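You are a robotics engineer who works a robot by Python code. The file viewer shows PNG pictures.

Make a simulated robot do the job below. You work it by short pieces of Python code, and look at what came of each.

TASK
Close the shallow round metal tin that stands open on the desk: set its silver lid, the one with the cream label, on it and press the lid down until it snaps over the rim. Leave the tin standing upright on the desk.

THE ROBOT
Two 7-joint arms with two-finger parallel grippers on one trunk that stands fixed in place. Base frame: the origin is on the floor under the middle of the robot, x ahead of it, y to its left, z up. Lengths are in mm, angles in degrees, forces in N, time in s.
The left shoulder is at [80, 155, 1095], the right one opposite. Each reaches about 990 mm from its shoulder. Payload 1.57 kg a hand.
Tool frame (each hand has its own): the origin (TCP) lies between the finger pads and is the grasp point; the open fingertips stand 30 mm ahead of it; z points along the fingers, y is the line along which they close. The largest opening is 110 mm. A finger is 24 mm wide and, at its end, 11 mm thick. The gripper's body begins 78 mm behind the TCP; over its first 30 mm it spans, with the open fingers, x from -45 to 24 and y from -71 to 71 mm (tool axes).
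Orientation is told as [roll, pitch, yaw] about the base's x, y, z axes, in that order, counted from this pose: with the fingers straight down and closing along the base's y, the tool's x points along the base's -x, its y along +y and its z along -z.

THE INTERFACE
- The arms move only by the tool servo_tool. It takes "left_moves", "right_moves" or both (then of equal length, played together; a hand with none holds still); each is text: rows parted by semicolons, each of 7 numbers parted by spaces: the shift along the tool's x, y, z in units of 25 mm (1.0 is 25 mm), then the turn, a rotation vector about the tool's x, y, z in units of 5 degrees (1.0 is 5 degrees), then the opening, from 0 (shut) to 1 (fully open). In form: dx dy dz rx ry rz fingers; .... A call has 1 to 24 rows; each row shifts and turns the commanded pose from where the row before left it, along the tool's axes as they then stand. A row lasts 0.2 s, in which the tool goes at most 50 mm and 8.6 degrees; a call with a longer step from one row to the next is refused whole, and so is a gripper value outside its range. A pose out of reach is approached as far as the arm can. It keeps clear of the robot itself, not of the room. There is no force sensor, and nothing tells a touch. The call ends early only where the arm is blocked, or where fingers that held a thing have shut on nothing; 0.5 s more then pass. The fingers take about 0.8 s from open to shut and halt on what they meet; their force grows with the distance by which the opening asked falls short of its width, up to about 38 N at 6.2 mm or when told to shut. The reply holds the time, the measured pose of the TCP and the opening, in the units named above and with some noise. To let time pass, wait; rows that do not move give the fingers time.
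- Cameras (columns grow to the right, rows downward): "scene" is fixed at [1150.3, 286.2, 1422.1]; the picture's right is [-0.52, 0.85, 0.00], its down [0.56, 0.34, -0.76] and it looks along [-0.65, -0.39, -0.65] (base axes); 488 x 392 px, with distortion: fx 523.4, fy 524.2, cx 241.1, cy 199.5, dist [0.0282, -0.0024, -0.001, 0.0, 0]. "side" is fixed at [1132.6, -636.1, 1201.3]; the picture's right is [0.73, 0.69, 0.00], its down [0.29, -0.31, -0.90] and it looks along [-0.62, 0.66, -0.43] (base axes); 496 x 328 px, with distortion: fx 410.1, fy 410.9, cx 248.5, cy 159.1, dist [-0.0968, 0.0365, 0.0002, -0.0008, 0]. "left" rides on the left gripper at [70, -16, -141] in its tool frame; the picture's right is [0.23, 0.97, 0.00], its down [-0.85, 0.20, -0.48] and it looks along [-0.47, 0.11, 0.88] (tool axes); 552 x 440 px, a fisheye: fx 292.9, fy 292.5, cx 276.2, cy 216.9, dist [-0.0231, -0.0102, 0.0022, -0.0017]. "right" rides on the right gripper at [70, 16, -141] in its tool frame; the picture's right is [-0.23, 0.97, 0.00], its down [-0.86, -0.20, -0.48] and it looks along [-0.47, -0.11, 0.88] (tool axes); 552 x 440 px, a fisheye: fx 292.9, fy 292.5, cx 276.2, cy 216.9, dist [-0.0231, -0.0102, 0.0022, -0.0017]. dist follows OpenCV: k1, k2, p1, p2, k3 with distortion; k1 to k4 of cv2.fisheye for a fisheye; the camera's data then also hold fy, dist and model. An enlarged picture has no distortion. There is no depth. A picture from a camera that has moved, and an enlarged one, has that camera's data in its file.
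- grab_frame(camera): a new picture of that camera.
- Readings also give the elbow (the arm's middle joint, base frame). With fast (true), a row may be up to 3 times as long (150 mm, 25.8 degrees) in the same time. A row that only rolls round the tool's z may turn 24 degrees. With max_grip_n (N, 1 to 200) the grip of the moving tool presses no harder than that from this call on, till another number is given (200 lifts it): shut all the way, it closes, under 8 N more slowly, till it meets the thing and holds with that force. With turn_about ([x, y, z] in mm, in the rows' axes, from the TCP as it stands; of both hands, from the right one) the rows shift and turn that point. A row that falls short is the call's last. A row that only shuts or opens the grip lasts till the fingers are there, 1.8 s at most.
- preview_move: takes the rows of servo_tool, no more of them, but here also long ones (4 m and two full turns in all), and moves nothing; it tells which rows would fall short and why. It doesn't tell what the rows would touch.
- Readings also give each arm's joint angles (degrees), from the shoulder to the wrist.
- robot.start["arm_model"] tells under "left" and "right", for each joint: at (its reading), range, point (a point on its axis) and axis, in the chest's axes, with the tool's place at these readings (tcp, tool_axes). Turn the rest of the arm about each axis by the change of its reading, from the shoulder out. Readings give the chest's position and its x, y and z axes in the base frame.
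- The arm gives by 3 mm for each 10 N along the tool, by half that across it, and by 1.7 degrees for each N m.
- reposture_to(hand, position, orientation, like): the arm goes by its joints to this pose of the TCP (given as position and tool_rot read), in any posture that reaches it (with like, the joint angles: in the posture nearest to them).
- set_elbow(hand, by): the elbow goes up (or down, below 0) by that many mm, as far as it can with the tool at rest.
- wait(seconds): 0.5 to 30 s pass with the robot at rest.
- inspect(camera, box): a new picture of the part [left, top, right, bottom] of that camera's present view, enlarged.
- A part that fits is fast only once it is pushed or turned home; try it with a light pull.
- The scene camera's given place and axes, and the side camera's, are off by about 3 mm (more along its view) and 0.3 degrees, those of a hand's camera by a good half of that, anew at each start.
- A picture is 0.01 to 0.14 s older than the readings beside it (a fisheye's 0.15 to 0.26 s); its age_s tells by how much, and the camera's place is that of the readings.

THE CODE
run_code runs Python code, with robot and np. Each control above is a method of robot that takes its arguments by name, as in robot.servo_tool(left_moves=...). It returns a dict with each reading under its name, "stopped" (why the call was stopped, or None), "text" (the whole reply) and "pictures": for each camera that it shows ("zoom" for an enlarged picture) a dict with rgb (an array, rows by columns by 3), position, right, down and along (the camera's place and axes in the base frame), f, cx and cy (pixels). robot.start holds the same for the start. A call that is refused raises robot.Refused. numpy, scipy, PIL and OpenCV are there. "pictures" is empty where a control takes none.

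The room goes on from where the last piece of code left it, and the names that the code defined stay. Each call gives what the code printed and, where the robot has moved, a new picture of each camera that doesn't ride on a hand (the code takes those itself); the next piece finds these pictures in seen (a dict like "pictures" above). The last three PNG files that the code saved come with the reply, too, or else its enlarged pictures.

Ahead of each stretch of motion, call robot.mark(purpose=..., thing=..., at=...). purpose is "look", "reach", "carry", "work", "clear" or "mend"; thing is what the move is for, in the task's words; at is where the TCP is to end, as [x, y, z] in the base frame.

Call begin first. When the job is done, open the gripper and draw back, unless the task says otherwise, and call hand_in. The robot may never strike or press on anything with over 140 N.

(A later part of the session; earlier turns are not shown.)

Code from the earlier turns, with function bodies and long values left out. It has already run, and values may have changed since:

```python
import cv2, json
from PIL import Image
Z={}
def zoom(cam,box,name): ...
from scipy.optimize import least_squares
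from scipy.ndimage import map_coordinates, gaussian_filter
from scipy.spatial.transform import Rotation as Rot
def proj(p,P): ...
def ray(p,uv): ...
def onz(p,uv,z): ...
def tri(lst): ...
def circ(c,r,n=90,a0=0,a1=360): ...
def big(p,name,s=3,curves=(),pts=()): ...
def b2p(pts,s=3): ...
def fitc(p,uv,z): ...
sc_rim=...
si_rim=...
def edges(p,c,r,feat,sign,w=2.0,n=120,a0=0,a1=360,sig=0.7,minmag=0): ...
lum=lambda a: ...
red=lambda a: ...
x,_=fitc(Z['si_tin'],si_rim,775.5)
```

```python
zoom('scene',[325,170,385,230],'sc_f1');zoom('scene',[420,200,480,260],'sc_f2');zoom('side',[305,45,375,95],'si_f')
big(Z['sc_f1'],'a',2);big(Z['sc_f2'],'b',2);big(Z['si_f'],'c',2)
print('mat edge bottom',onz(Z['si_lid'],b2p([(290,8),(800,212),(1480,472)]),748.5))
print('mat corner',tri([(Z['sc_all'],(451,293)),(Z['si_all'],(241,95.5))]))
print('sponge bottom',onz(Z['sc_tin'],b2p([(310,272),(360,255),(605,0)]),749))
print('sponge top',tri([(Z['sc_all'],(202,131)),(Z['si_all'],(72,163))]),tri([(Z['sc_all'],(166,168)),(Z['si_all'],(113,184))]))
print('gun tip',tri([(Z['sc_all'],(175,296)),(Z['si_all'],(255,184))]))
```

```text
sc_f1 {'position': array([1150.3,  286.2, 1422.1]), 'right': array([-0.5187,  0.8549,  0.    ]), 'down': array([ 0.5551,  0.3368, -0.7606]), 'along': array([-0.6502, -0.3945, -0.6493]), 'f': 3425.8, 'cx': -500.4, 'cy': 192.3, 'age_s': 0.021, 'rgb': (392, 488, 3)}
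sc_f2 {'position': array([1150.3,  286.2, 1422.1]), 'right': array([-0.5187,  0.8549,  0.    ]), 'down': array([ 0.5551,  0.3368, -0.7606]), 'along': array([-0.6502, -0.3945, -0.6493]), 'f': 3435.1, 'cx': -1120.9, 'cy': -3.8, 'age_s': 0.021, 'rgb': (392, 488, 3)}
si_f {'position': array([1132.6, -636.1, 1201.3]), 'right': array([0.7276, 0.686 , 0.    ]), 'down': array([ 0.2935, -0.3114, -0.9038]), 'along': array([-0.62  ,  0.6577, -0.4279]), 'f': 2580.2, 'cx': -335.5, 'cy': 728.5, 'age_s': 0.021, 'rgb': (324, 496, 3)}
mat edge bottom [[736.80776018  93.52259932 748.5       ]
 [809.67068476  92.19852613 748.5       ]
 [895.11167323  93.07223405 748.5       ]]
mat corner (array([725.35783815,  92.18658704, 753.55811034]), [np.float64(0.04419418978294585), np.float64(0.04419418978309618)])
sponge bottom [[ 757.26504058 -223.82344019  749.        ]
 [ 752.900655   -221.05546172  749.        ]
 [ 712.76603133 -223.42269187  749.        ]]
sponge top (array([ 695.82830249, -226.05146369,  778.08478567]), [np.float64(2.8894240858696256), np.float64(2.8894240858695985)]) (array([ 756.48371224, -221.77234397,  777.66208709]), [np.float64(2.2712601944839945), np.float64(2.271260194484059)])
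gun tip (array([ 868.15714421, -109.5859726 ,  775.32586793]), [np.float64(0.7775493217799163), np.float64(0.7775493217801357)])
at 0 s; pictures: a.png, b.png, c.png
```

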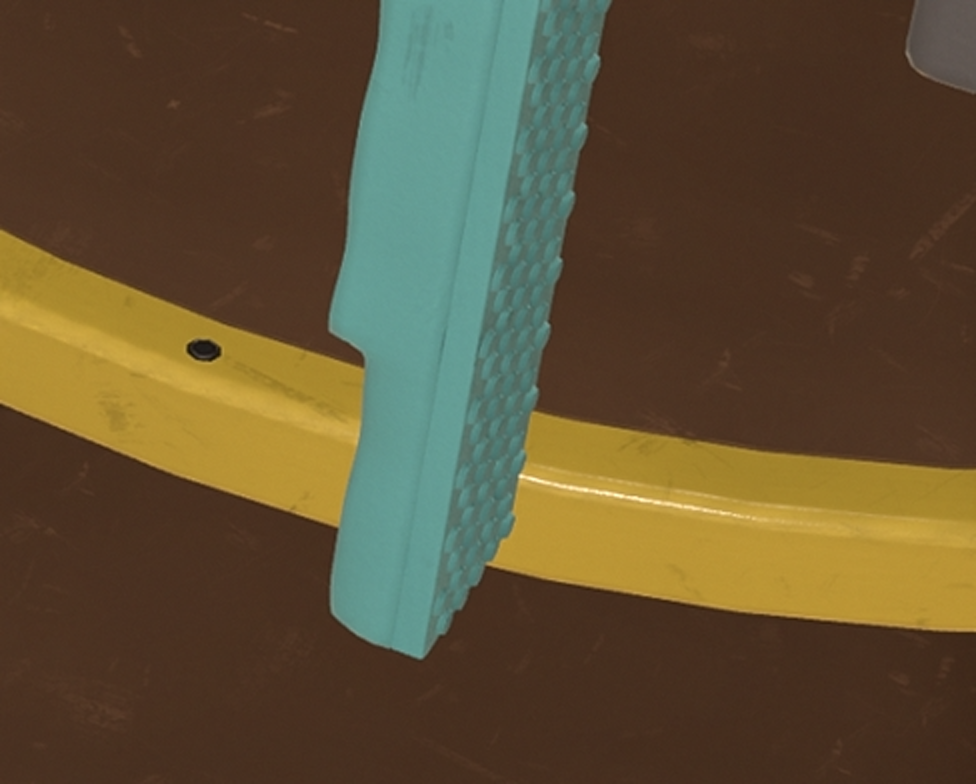

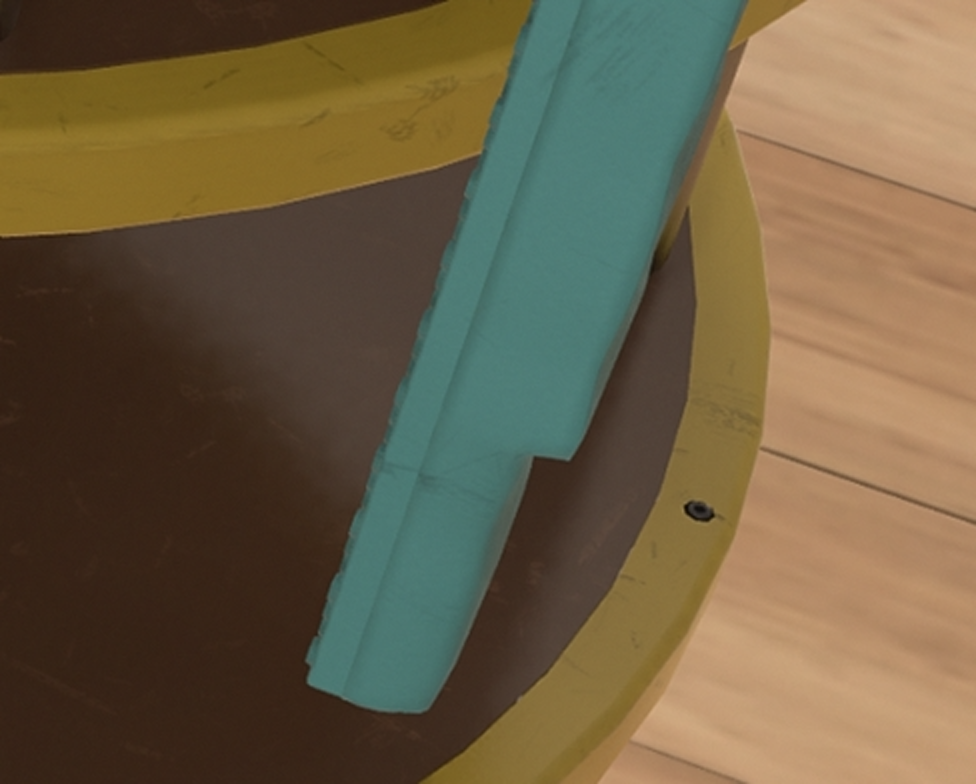

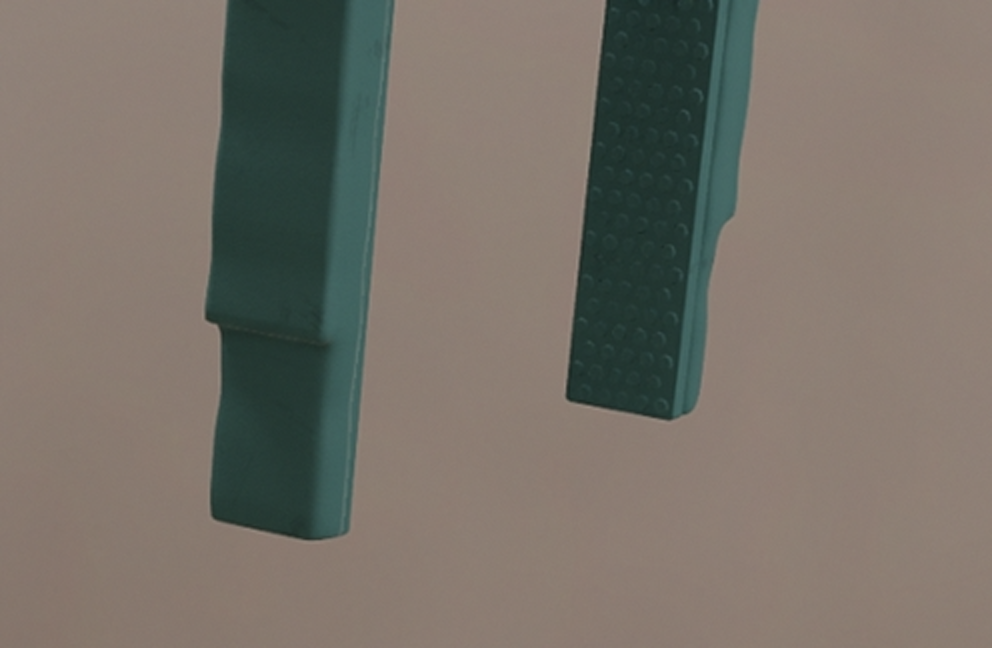

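```python
R0m=np.diag([-1.,1,-1])
def Rof(rpy): return Rot.from_euler('xyz',rpy,degrees=True).as_matrix()@R0m
def rows_of(p0,Ra,poses):
    out=[];p=np.array(p0,float);R=Ra
    for (q,Q,g) in poses:
        d=R.T@(np.array(q)-p)/25; w=Rot.from_matrix(R.T@Q).as_rotvec(degrees=True)/5
        out.append(' '.join('%.4f'%v for v in (*d,*w,g)));p=np.array(q,float);R=Q
    return '; '.join(out)
st=robot.start
pL=np.array(st['left_position']);RL=Rof(st['left_tool_rot'])
pR=np.array(st['right_position']);RR=Rof(st['right_tool_rot'])
print('f1 corner',tri([(Z['sc_f1'],b2p((424,659),2)),(Z['si_f'],b2p((349,532),2))]), pL+RL@[-12,-55,30])
print('f2 corner',tri([(Z['sc_f2'],b2p((307,683),2)),(Z['si_f'],b2p((671,420),2))]), pL+RL@[-12,55,30])
for th in (0,6,8,10,12,15):
    R=Rof([0,-th,-10]); tip=np.array([839,22,751.]); q=tip-R@[4,0,30]
    r=robot.preview_move(left_moves=rows_of(pL,RL,[(q+[0,0,45],R,0.9),(q,R,0.9),(q+[-61,-173,45],R,0.9),(q+[-61,-173,0],R,0.9)]))
    print(th,q,r['text'])
```

```text
f1 corner (array([645.26414638, 146.65569555, 956.02788288]), [np.float64(0.3274696087387385), np.float64(0.3274696087387528)]) [647.04333774 146.57337954 955.98315453]
f2 corner (array([645.13327165, 258.22120161, 956.25590849]), [np.float64(0.05327904927422895), np.float64(0.053279049274329776)]) [646.85168699 256.57304505 956.17514036]
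0 [842.93923101  21.30540729 781.        ] left hand would fall short: row 1, 2, 3, 4 (row 1: the arm is stretched; short by 38.0 mm and 1.0 degrees; no clear posture reaches the last pose from here; it does with the tool turned by [-5.0, -30.0, 0.0] degrees about the base axes)
6 [839.82943826  21.85374766 781.25377071] left hand would fall short: row 2 (row 2: the arm is stretched; short by 12.0 mm and 0.0 degrees; another posture of the arm reaches the last pose)
8 [838.78913222  22.03718168 781.26473447] every row is in reach
10 [837.74908309  22.2205704  781.2388253 ] every row is in reach
12 [836.71055801  22.40369039 781.17607479] every row is in reach
15 [835.1583949   22.67737863 781.01305097] every row is in reach
at 0 s; pictures: scene, side
```

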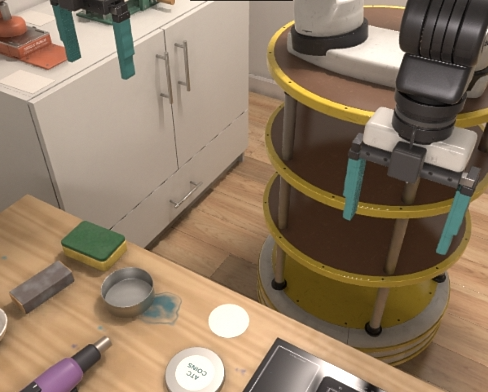

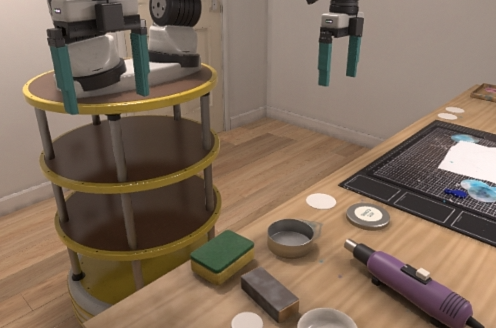

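```python
from scipy.spatial.transform import Slerp
cmd={'p':pL.copy(),'R':RL.copy(),'g':1.0}
LOG=[]
def show(r):
    print('t',r['time_s'],'stopped',r['stopped'],'pos',r['left_position'],'rot',r['left_tool_rot'],'open',r['left_opening'],'| cmd',np.round(cmd['p'],1),'joints',r['left_joint angles'])
def play(poses,**kw):
    r=robot.servo_tool(left_moves=rows_of(cmd['p'],cmd['R'],poses),**kw)
    cmd['p'],cmd['R'],cmd['g']=np.array(poses[-1][0],float),poses[-1][1],poses[-1][2]
    LOG.append(r);show(r);return r
def path(ctrl,R1,g1,n):
    P=np.array([cmd['p'],*ctrl],float)
    from math import comb
    k=len(P)-1;t=np.linspace(0,1,400)
    B=sum(comb(k,i)*((1-t)**(k-i)*t**i)[:,None]*P[i] for i in range(k+1))
    s=np.r_[0,np.cumsum(np.linalg.norm(np.diff(B,axis=0),axis=1))];s/=s[-1]
    sl=Slerp([0,1],Rot.from_matrix([cmd['R'],R1]));out=[]
    for i in range(1,n+1):
        u=0.5-0.5*np.cos(np.pi*i/n)
        out.append((np.array([np.interp(u,s,B[:,j]) for j in range(3)]),sl(min(u,1)).as_matrix(),cmd['g']+(g1-cmd['g'])*u))
    return out
RG=Rof([0,-12,-12])
lid=np.array([840,21.5,759.5])
grasp=np.array([lid[0],lid[1],752.5])-RG@[3,0,30]
hover=grasp+[0,0,22]
ps=path([hover+[0,0,110],hover],RG,102/110,13)
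print(max(np.linalg.norm(b[0]-a[0]) for a,b in zip(ps,ps[1:])), robot.preview_move(left_moves=rows_of(cmd['p'],cmd['R'],ps))['text'])
robot.mark(purpose='reach',thing='silver lid with the cream label',at=[float(v) for v in np.round(grasp,1)])
r=play(ps)
def zat(cam,P,half,name):
    p0=robot.start['pictures'][cam] if cam in('scene','side') else robot.grab_frame(camera=cam)['pictures'][cam]
    u=proj(p0,P)[0];H,W=p0['rgb'].shape[:2];hy=half*H/W
    u[0]=np.clip(u[0],half,W-half);u[1]=np.clip(u[1],hy,H-hy)
    Z[name]=robot.inspect(camera=cam,box=[int(u[0]-half),int(u[1]-hy),int(u[0]+half),int(u[1]+hy)])['pictures']['zoom'];return Z[name]
def tips(r):
    p=np.array(r['left_position']);R=Rof(r['left_tool_rot']);h=r['left_opening']/2
    return np.array([p+R@[x,y,30] for y in(-h,h) for x in(-12,12)])
T=tips(r);print(T)
big(zat('scene',lid+[0,0,10],55,'h_sc'),'a',3,[T]);big(zat('side',lid+[0,0,10],42,'h_si'),'b',3,[T])
Z['h_l']=robot.grab_frame(camera='left')['pictures']['left'];big(Z['h_l'],'c',2,[T,circ(lid,27),circ(lid,41)])
```

```text
41.59407838895911 every row is in reach
t 3.6 stopped None pos [834.8, 23.2, 804.7] rot [-0.1, -12.3, -12.1] open 102.8 | cmd [836.8  22.2 804.5] joints [-10.1, 74.1, -3.0, 45.6, -7.1, 49.5, 0.6]
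[[841.70894245 -30.90250673 778.03269269]
 [818.78081162 -25.98714139 772.91996341]
 [863.29507058  69.6054449  777.85739141]
 [840.36693976  74.52081024 772.74466214]]
at 4 s; pictures: scene, side, a.png, b.png, c.png
```

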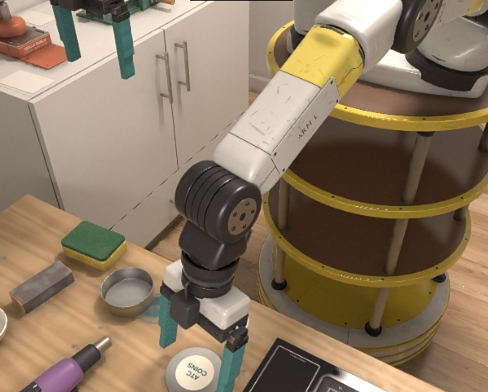

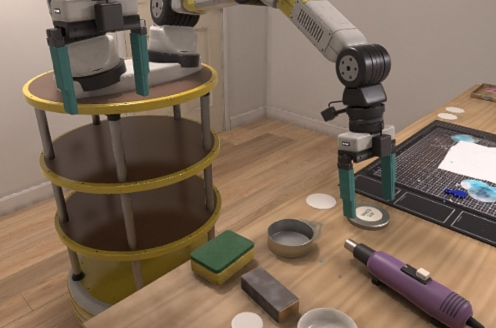

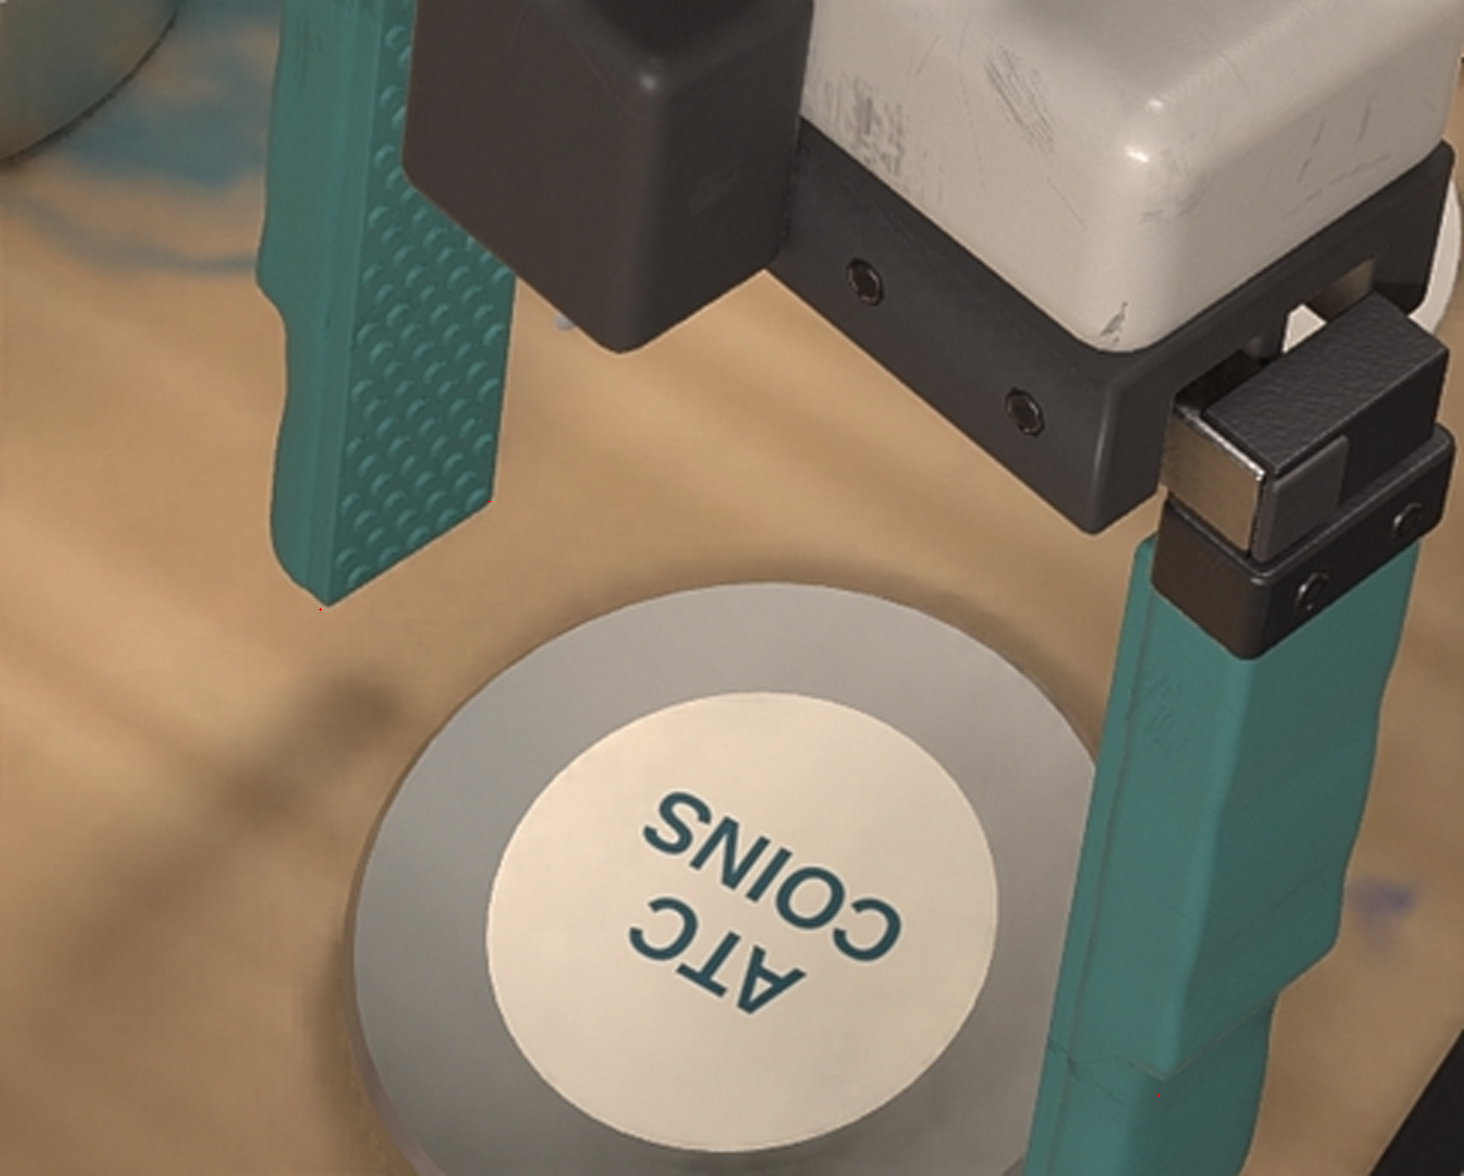

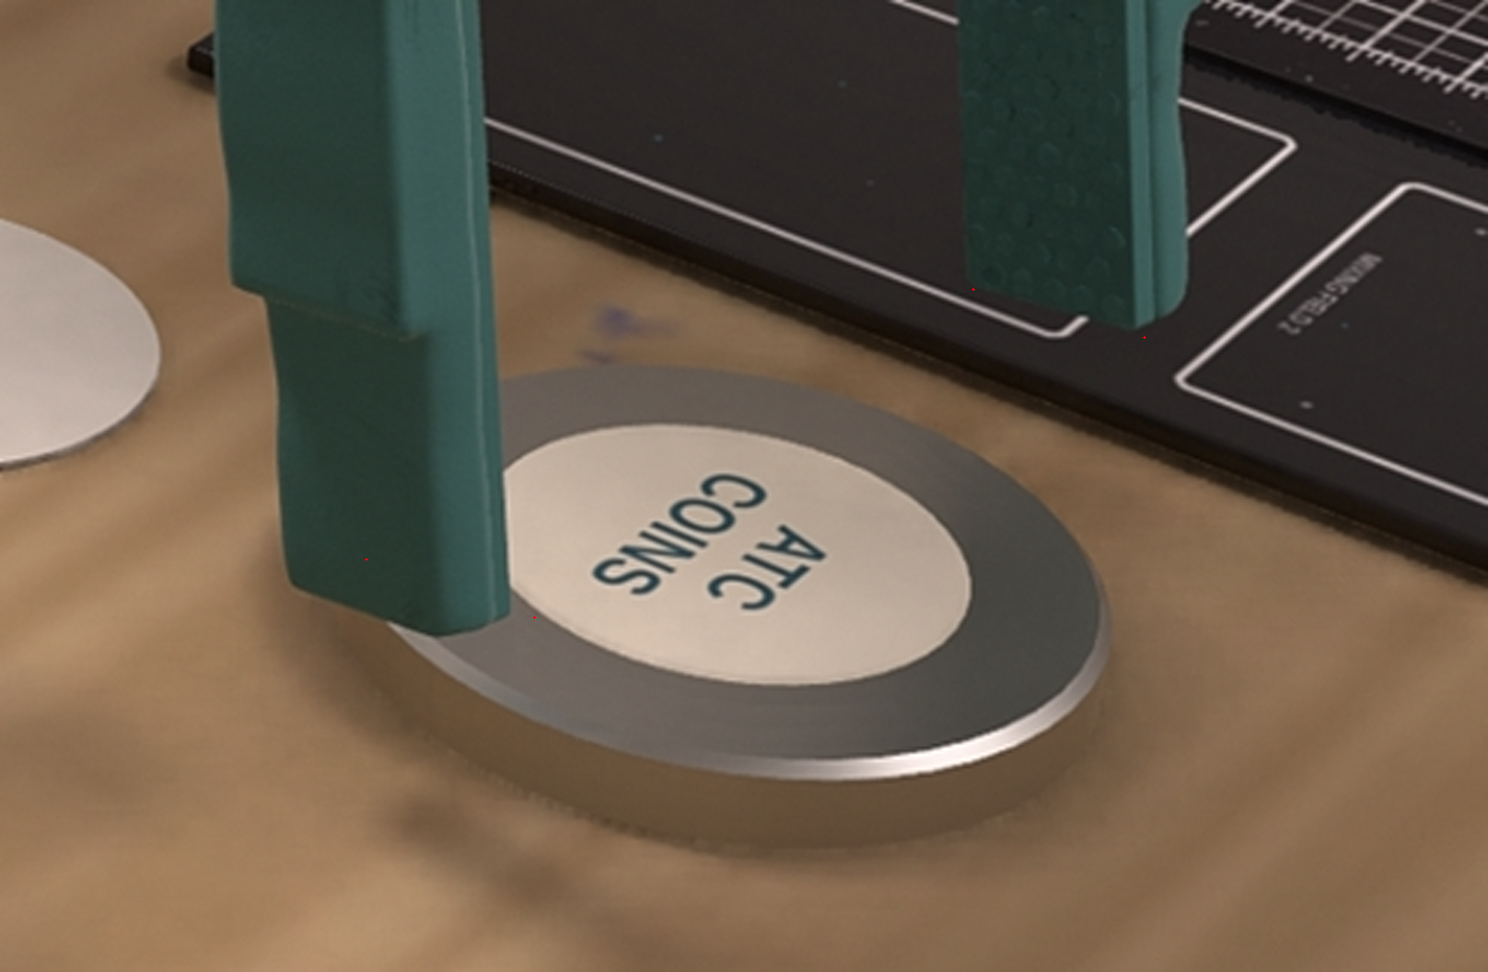

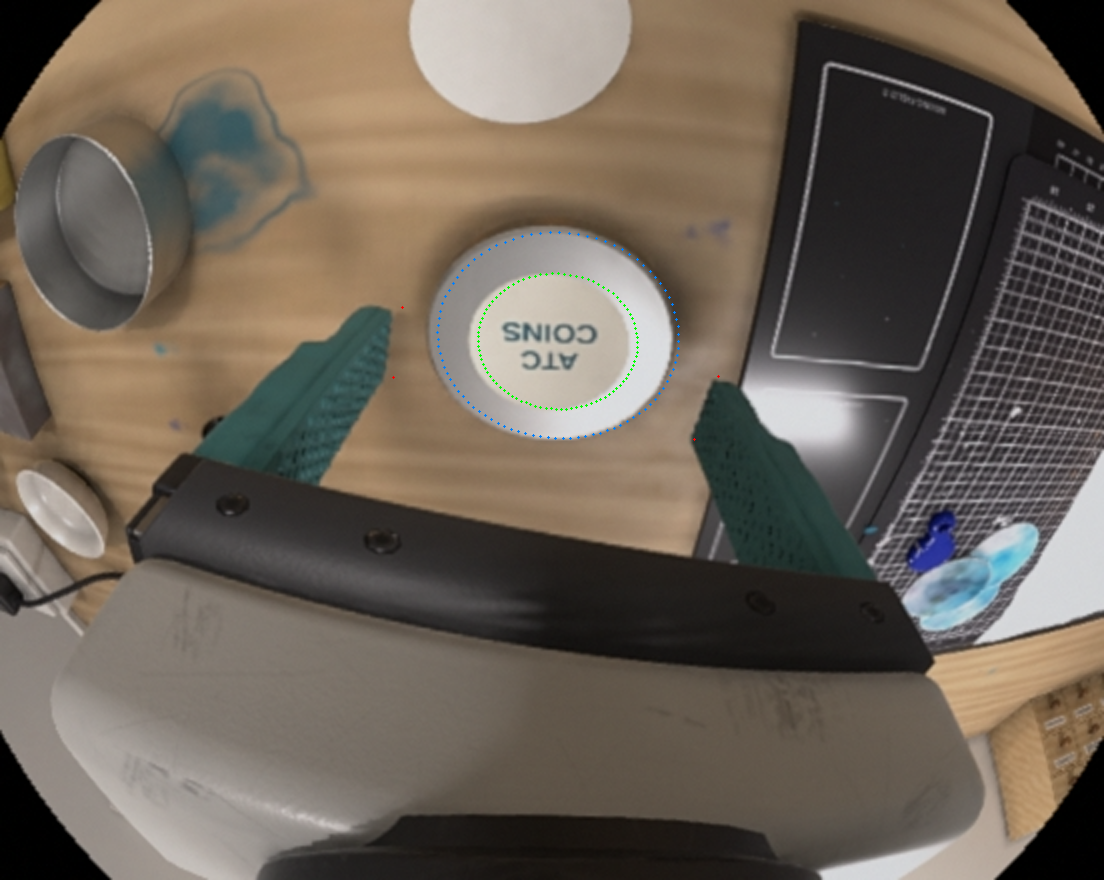

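```python
print('f1 corner',tri([(Z['h_sc'],b2p((329,607))),(Z['h_si'],b2p((510,613)))]),T[0])
print('f2 corner side at z',onz(Z['h_si'],b2p([(1135,330),(971,283)]),T[2][2])[0],onz(Z['h_si'],b2p([(1135,330),(971,283)]),T[3][2])[1])
print('stain',tri([(Z['h_sc'],b2p((1385,900))),(Z['h_si'],b2p((615,320)))]))
print('stain w/ hand',tri([(Z['h_sc'],b2p((1385,900))),(Z['h_si'],b2p((615,320))),(Z['h_l'],b2p((720,229),2))]))
print('label c',tri([(Z['sc_lid'],proj(Z['sc_lid'],[839.54,21.45,759.4])),(Z['si_lid'],proj(Z['si_lid'],[837.61,23.09,759.4]))]))
p=zat('left',lid,95,'h_lz')
yel=lambda a:a[...,0]-a[...,2]
c=lid.copy();c[1]-=2.5;rr=27
for it in range(3):
    e=edges(p,c,rr,yel,-1,w=3 if it==0 else 1.5,sig=1.2);x,s=fitc(p,e,c[2]);c[:2]=x[:2];rr=x[2]
print(x,s,p['position'])
big(p,'a',2,[circ(c,rr),circ(c,41.1),T])
cs=np.array([837.61,23.09,759.4])
big(Z['h_si'],'b',3,[circ(cs-[0,0,.2],41.1),circ(cs-[0,0,1.9],42.7),circ(cs-[0,0,11.4],42.7)])
```

```text
f1 corner (array([839.69422849, -30.87793121, 777.04505317]), [np.float64(0.8174310585753823), np.float64(0.8174310585754951)]) [841.70894245 -30.90250673 778.03269269]
f2 corner side at z [861.79103929  70.53863478 777.85739141] [839.52093857  75.87253584 772.74466214]
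stain (array([796.59801116,  75.46595989, 749.50622152]), [np.float64(0.7035806820243726), np.float64(0.703580682024067)])
stain w/ hand (array([797.23553171,  74.28643526, 749.91427371]), [np.float64(1.423908008038033), np.float64(0.9632676371837295), np.float64(1.5162353229742072)])
label c (array([839.06237433,  21.58377698, 760.17364363]), [np.float64(0.8167323349384656), np.float64(0.8167323349385548)])
[840.83  18.95  27.26] 0.04 [735.8  27.2 927.8]
at 4 s; pictures: a.png, b.png
```

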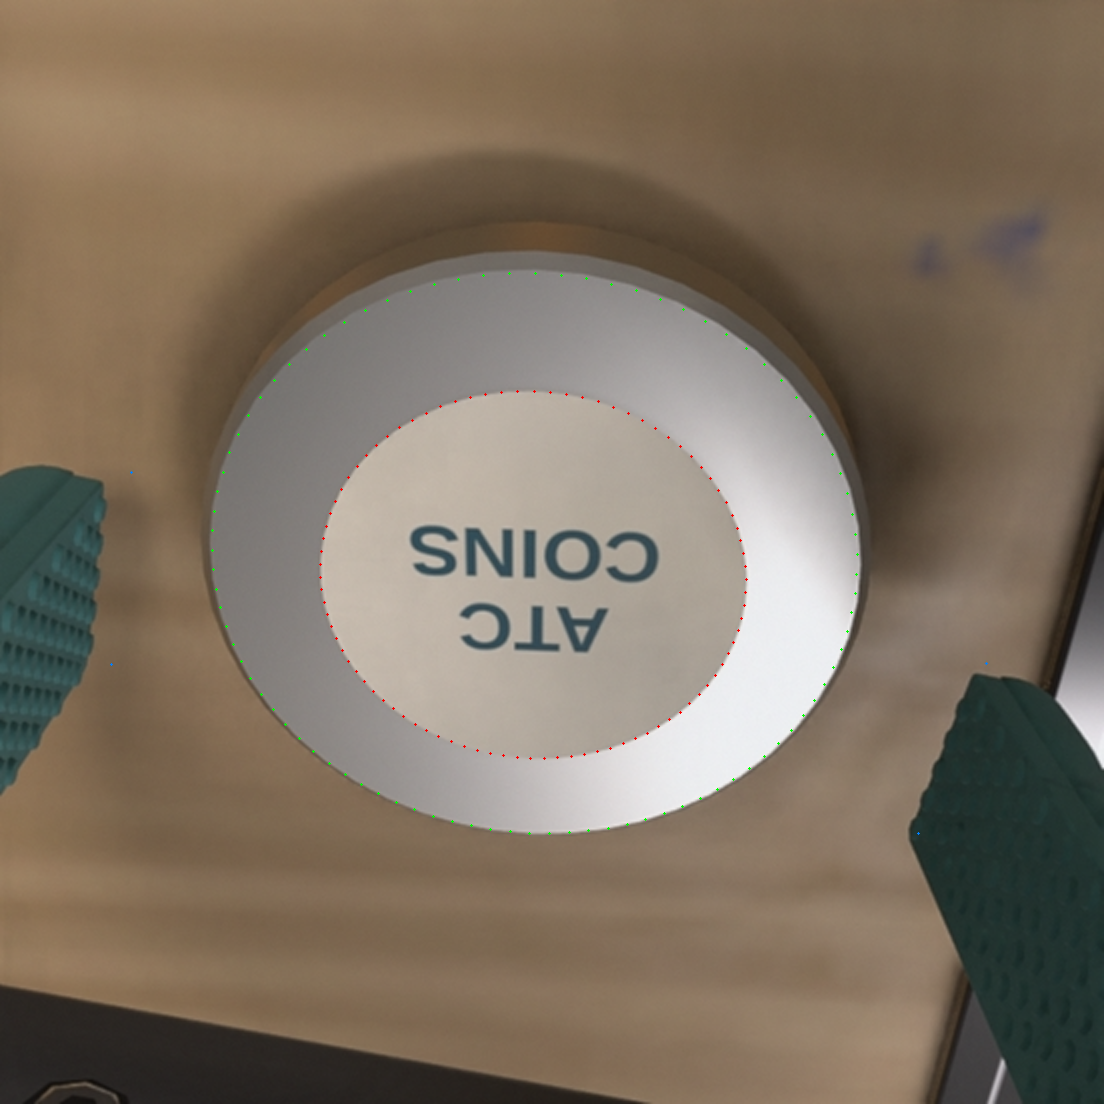

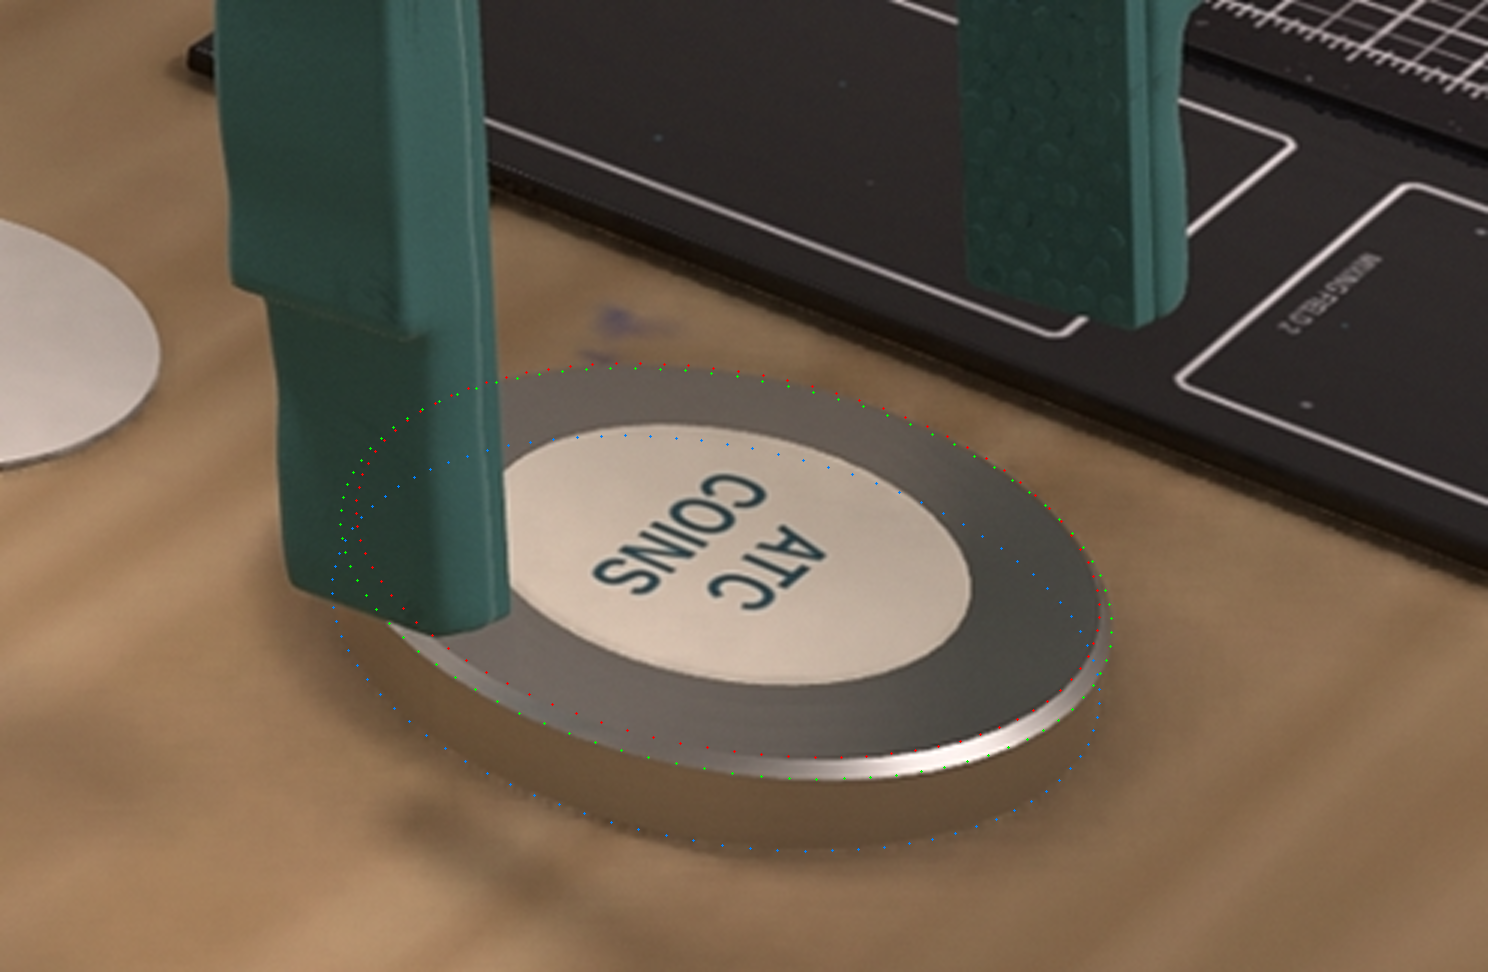

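```python
grasp=cmd['p']+[1.2,-1.0,-21.7]
robot.mark(purpose='reach',thing='silver lid with the cream label',at=[float(v) for v in np.round(grasp,1)])
ps=path([grasp],RG,98/110,4)
ps+=[(grasp,RG,88/110),(grasp,RG,0.0)]
r=play(ps)
T=tips(r);print(T)
big(zat('scene',lid+[0,0,10],55,'g_sc'),'a',2,[T]);big(zat('side',lid+[0,0,10],42,'g_si'),'b',3,[T])
big(zat('left',lid,105,'g_l'),'c',2,[T])
```

```text
t 6.1 stopped None pos [836.7, 21.5, 783.3] rot [-0.1, -11.8, -12.2] open 86.0 | cmd [838.   21.2 782.8] joints [-9.8, 77.0, -2.9, 43.0, -7.0, 49.5, 0.4]
[[845.06443015 -24.35551158 756.46143882]
 [822.10217709 -19.39089674 751.55353358]
 [863.26833626  59.69564079 756.31451255]
 [840.3060832   64.66025563 751.40660731]]
at 6 s; pictures: scene, side, a.png, b.png, c.png
```

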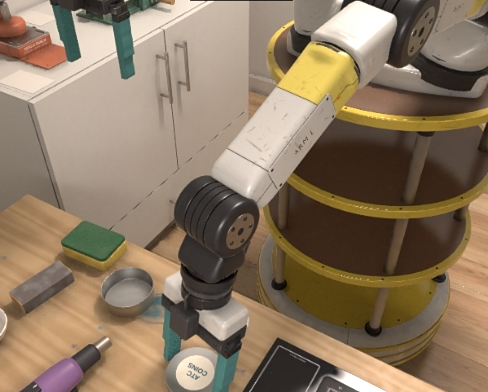

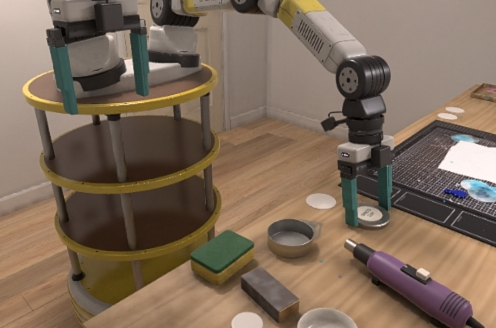

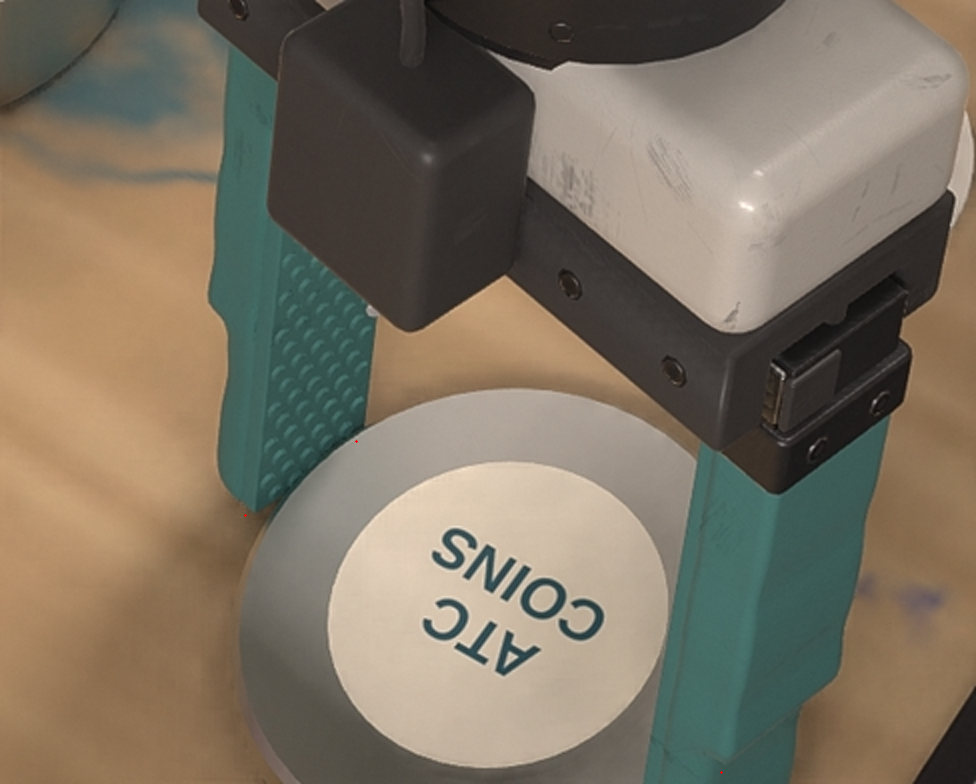

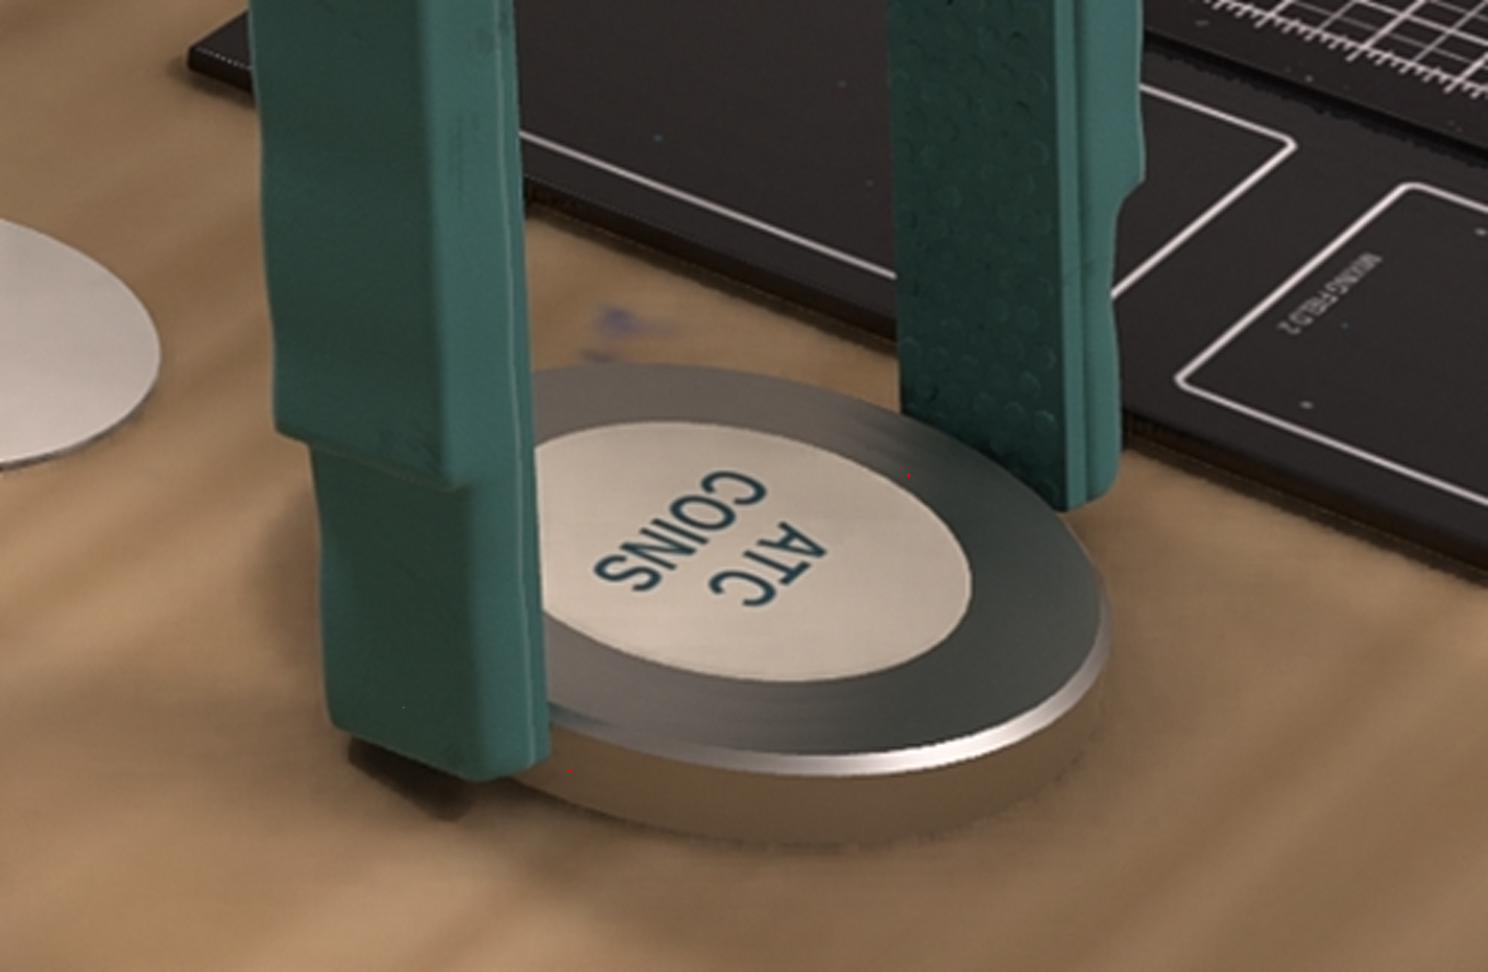

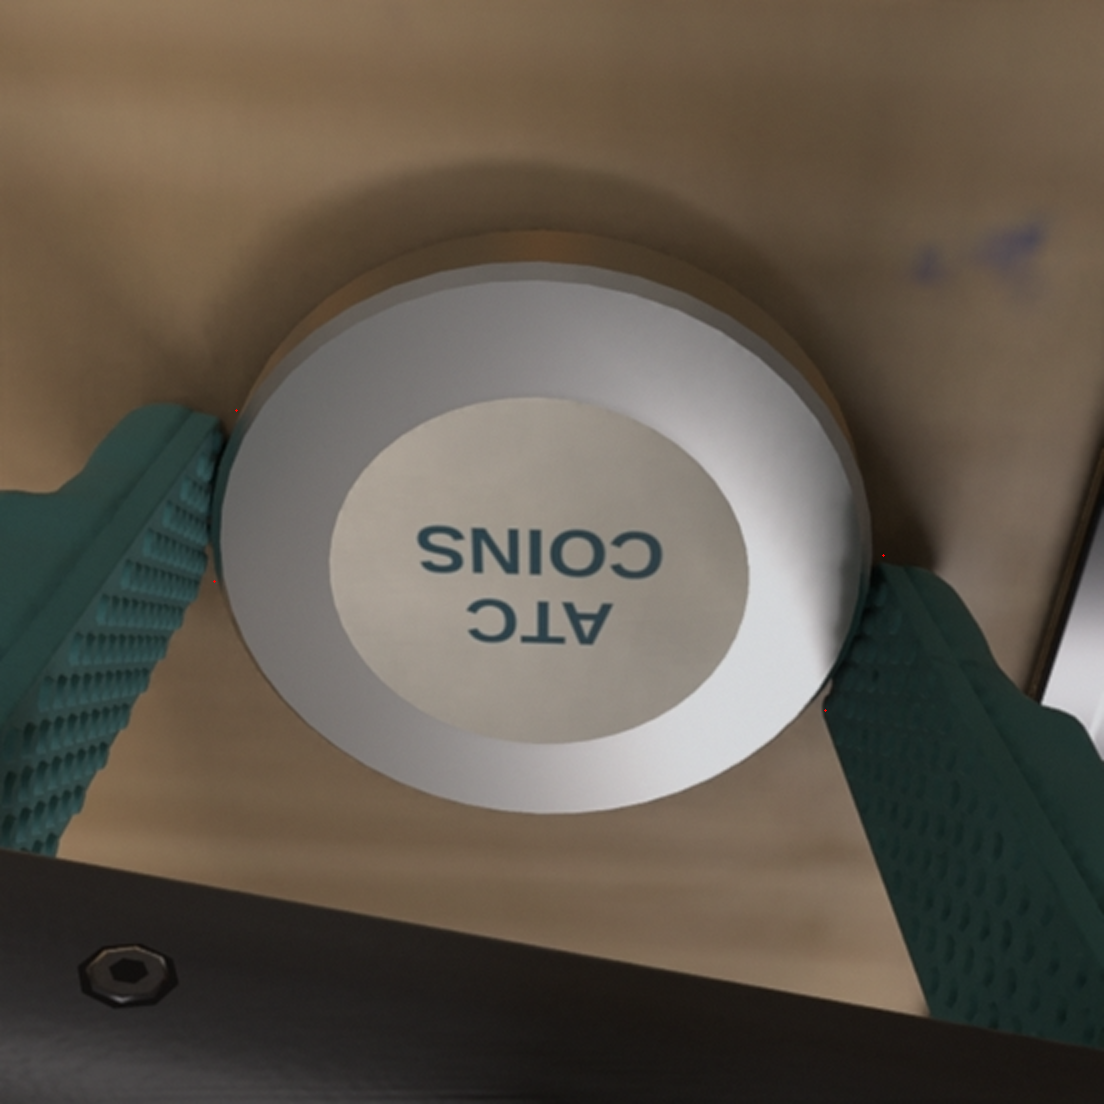

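```python
over=grasp+[-61.6,-172.3,35]
robot.mark(purpose='carry',thing='silver lid onto the tin',at=[float(v) for v in np.round(over-[0,0,15],1)])
ps=path([grasp+[0,0,85],over+[0,0,55],over],RG,0.0,11)
r=play(ps)
tin=np.array([778,-150.7,776.4])
def look3(tag):
    T=tips(LOG[-1])
    big(zat('scene',tin+[0,0,0],44,tag+'_sc'),'a',3);big(zat('side',tin+[0,0,-3],44,tag+'_si'),'b',3)
    big(zat('left',tin+[0,0,5],125,tag+'_l'),'c',2)
look3('o')
```

```text
t 8.6 stopped None pos [774.9, -151.4, 819.1] rot [-0.1, -11.8, -12.2] open 86.0 | cmd [ 776.4 -151.1  817.8] joints [-26.0, 73.9, -5.3, 48.6, -7.4, 49.6, 16.2]
at 9 s; pictures: scene, side, a.png, b.png, c.png
```

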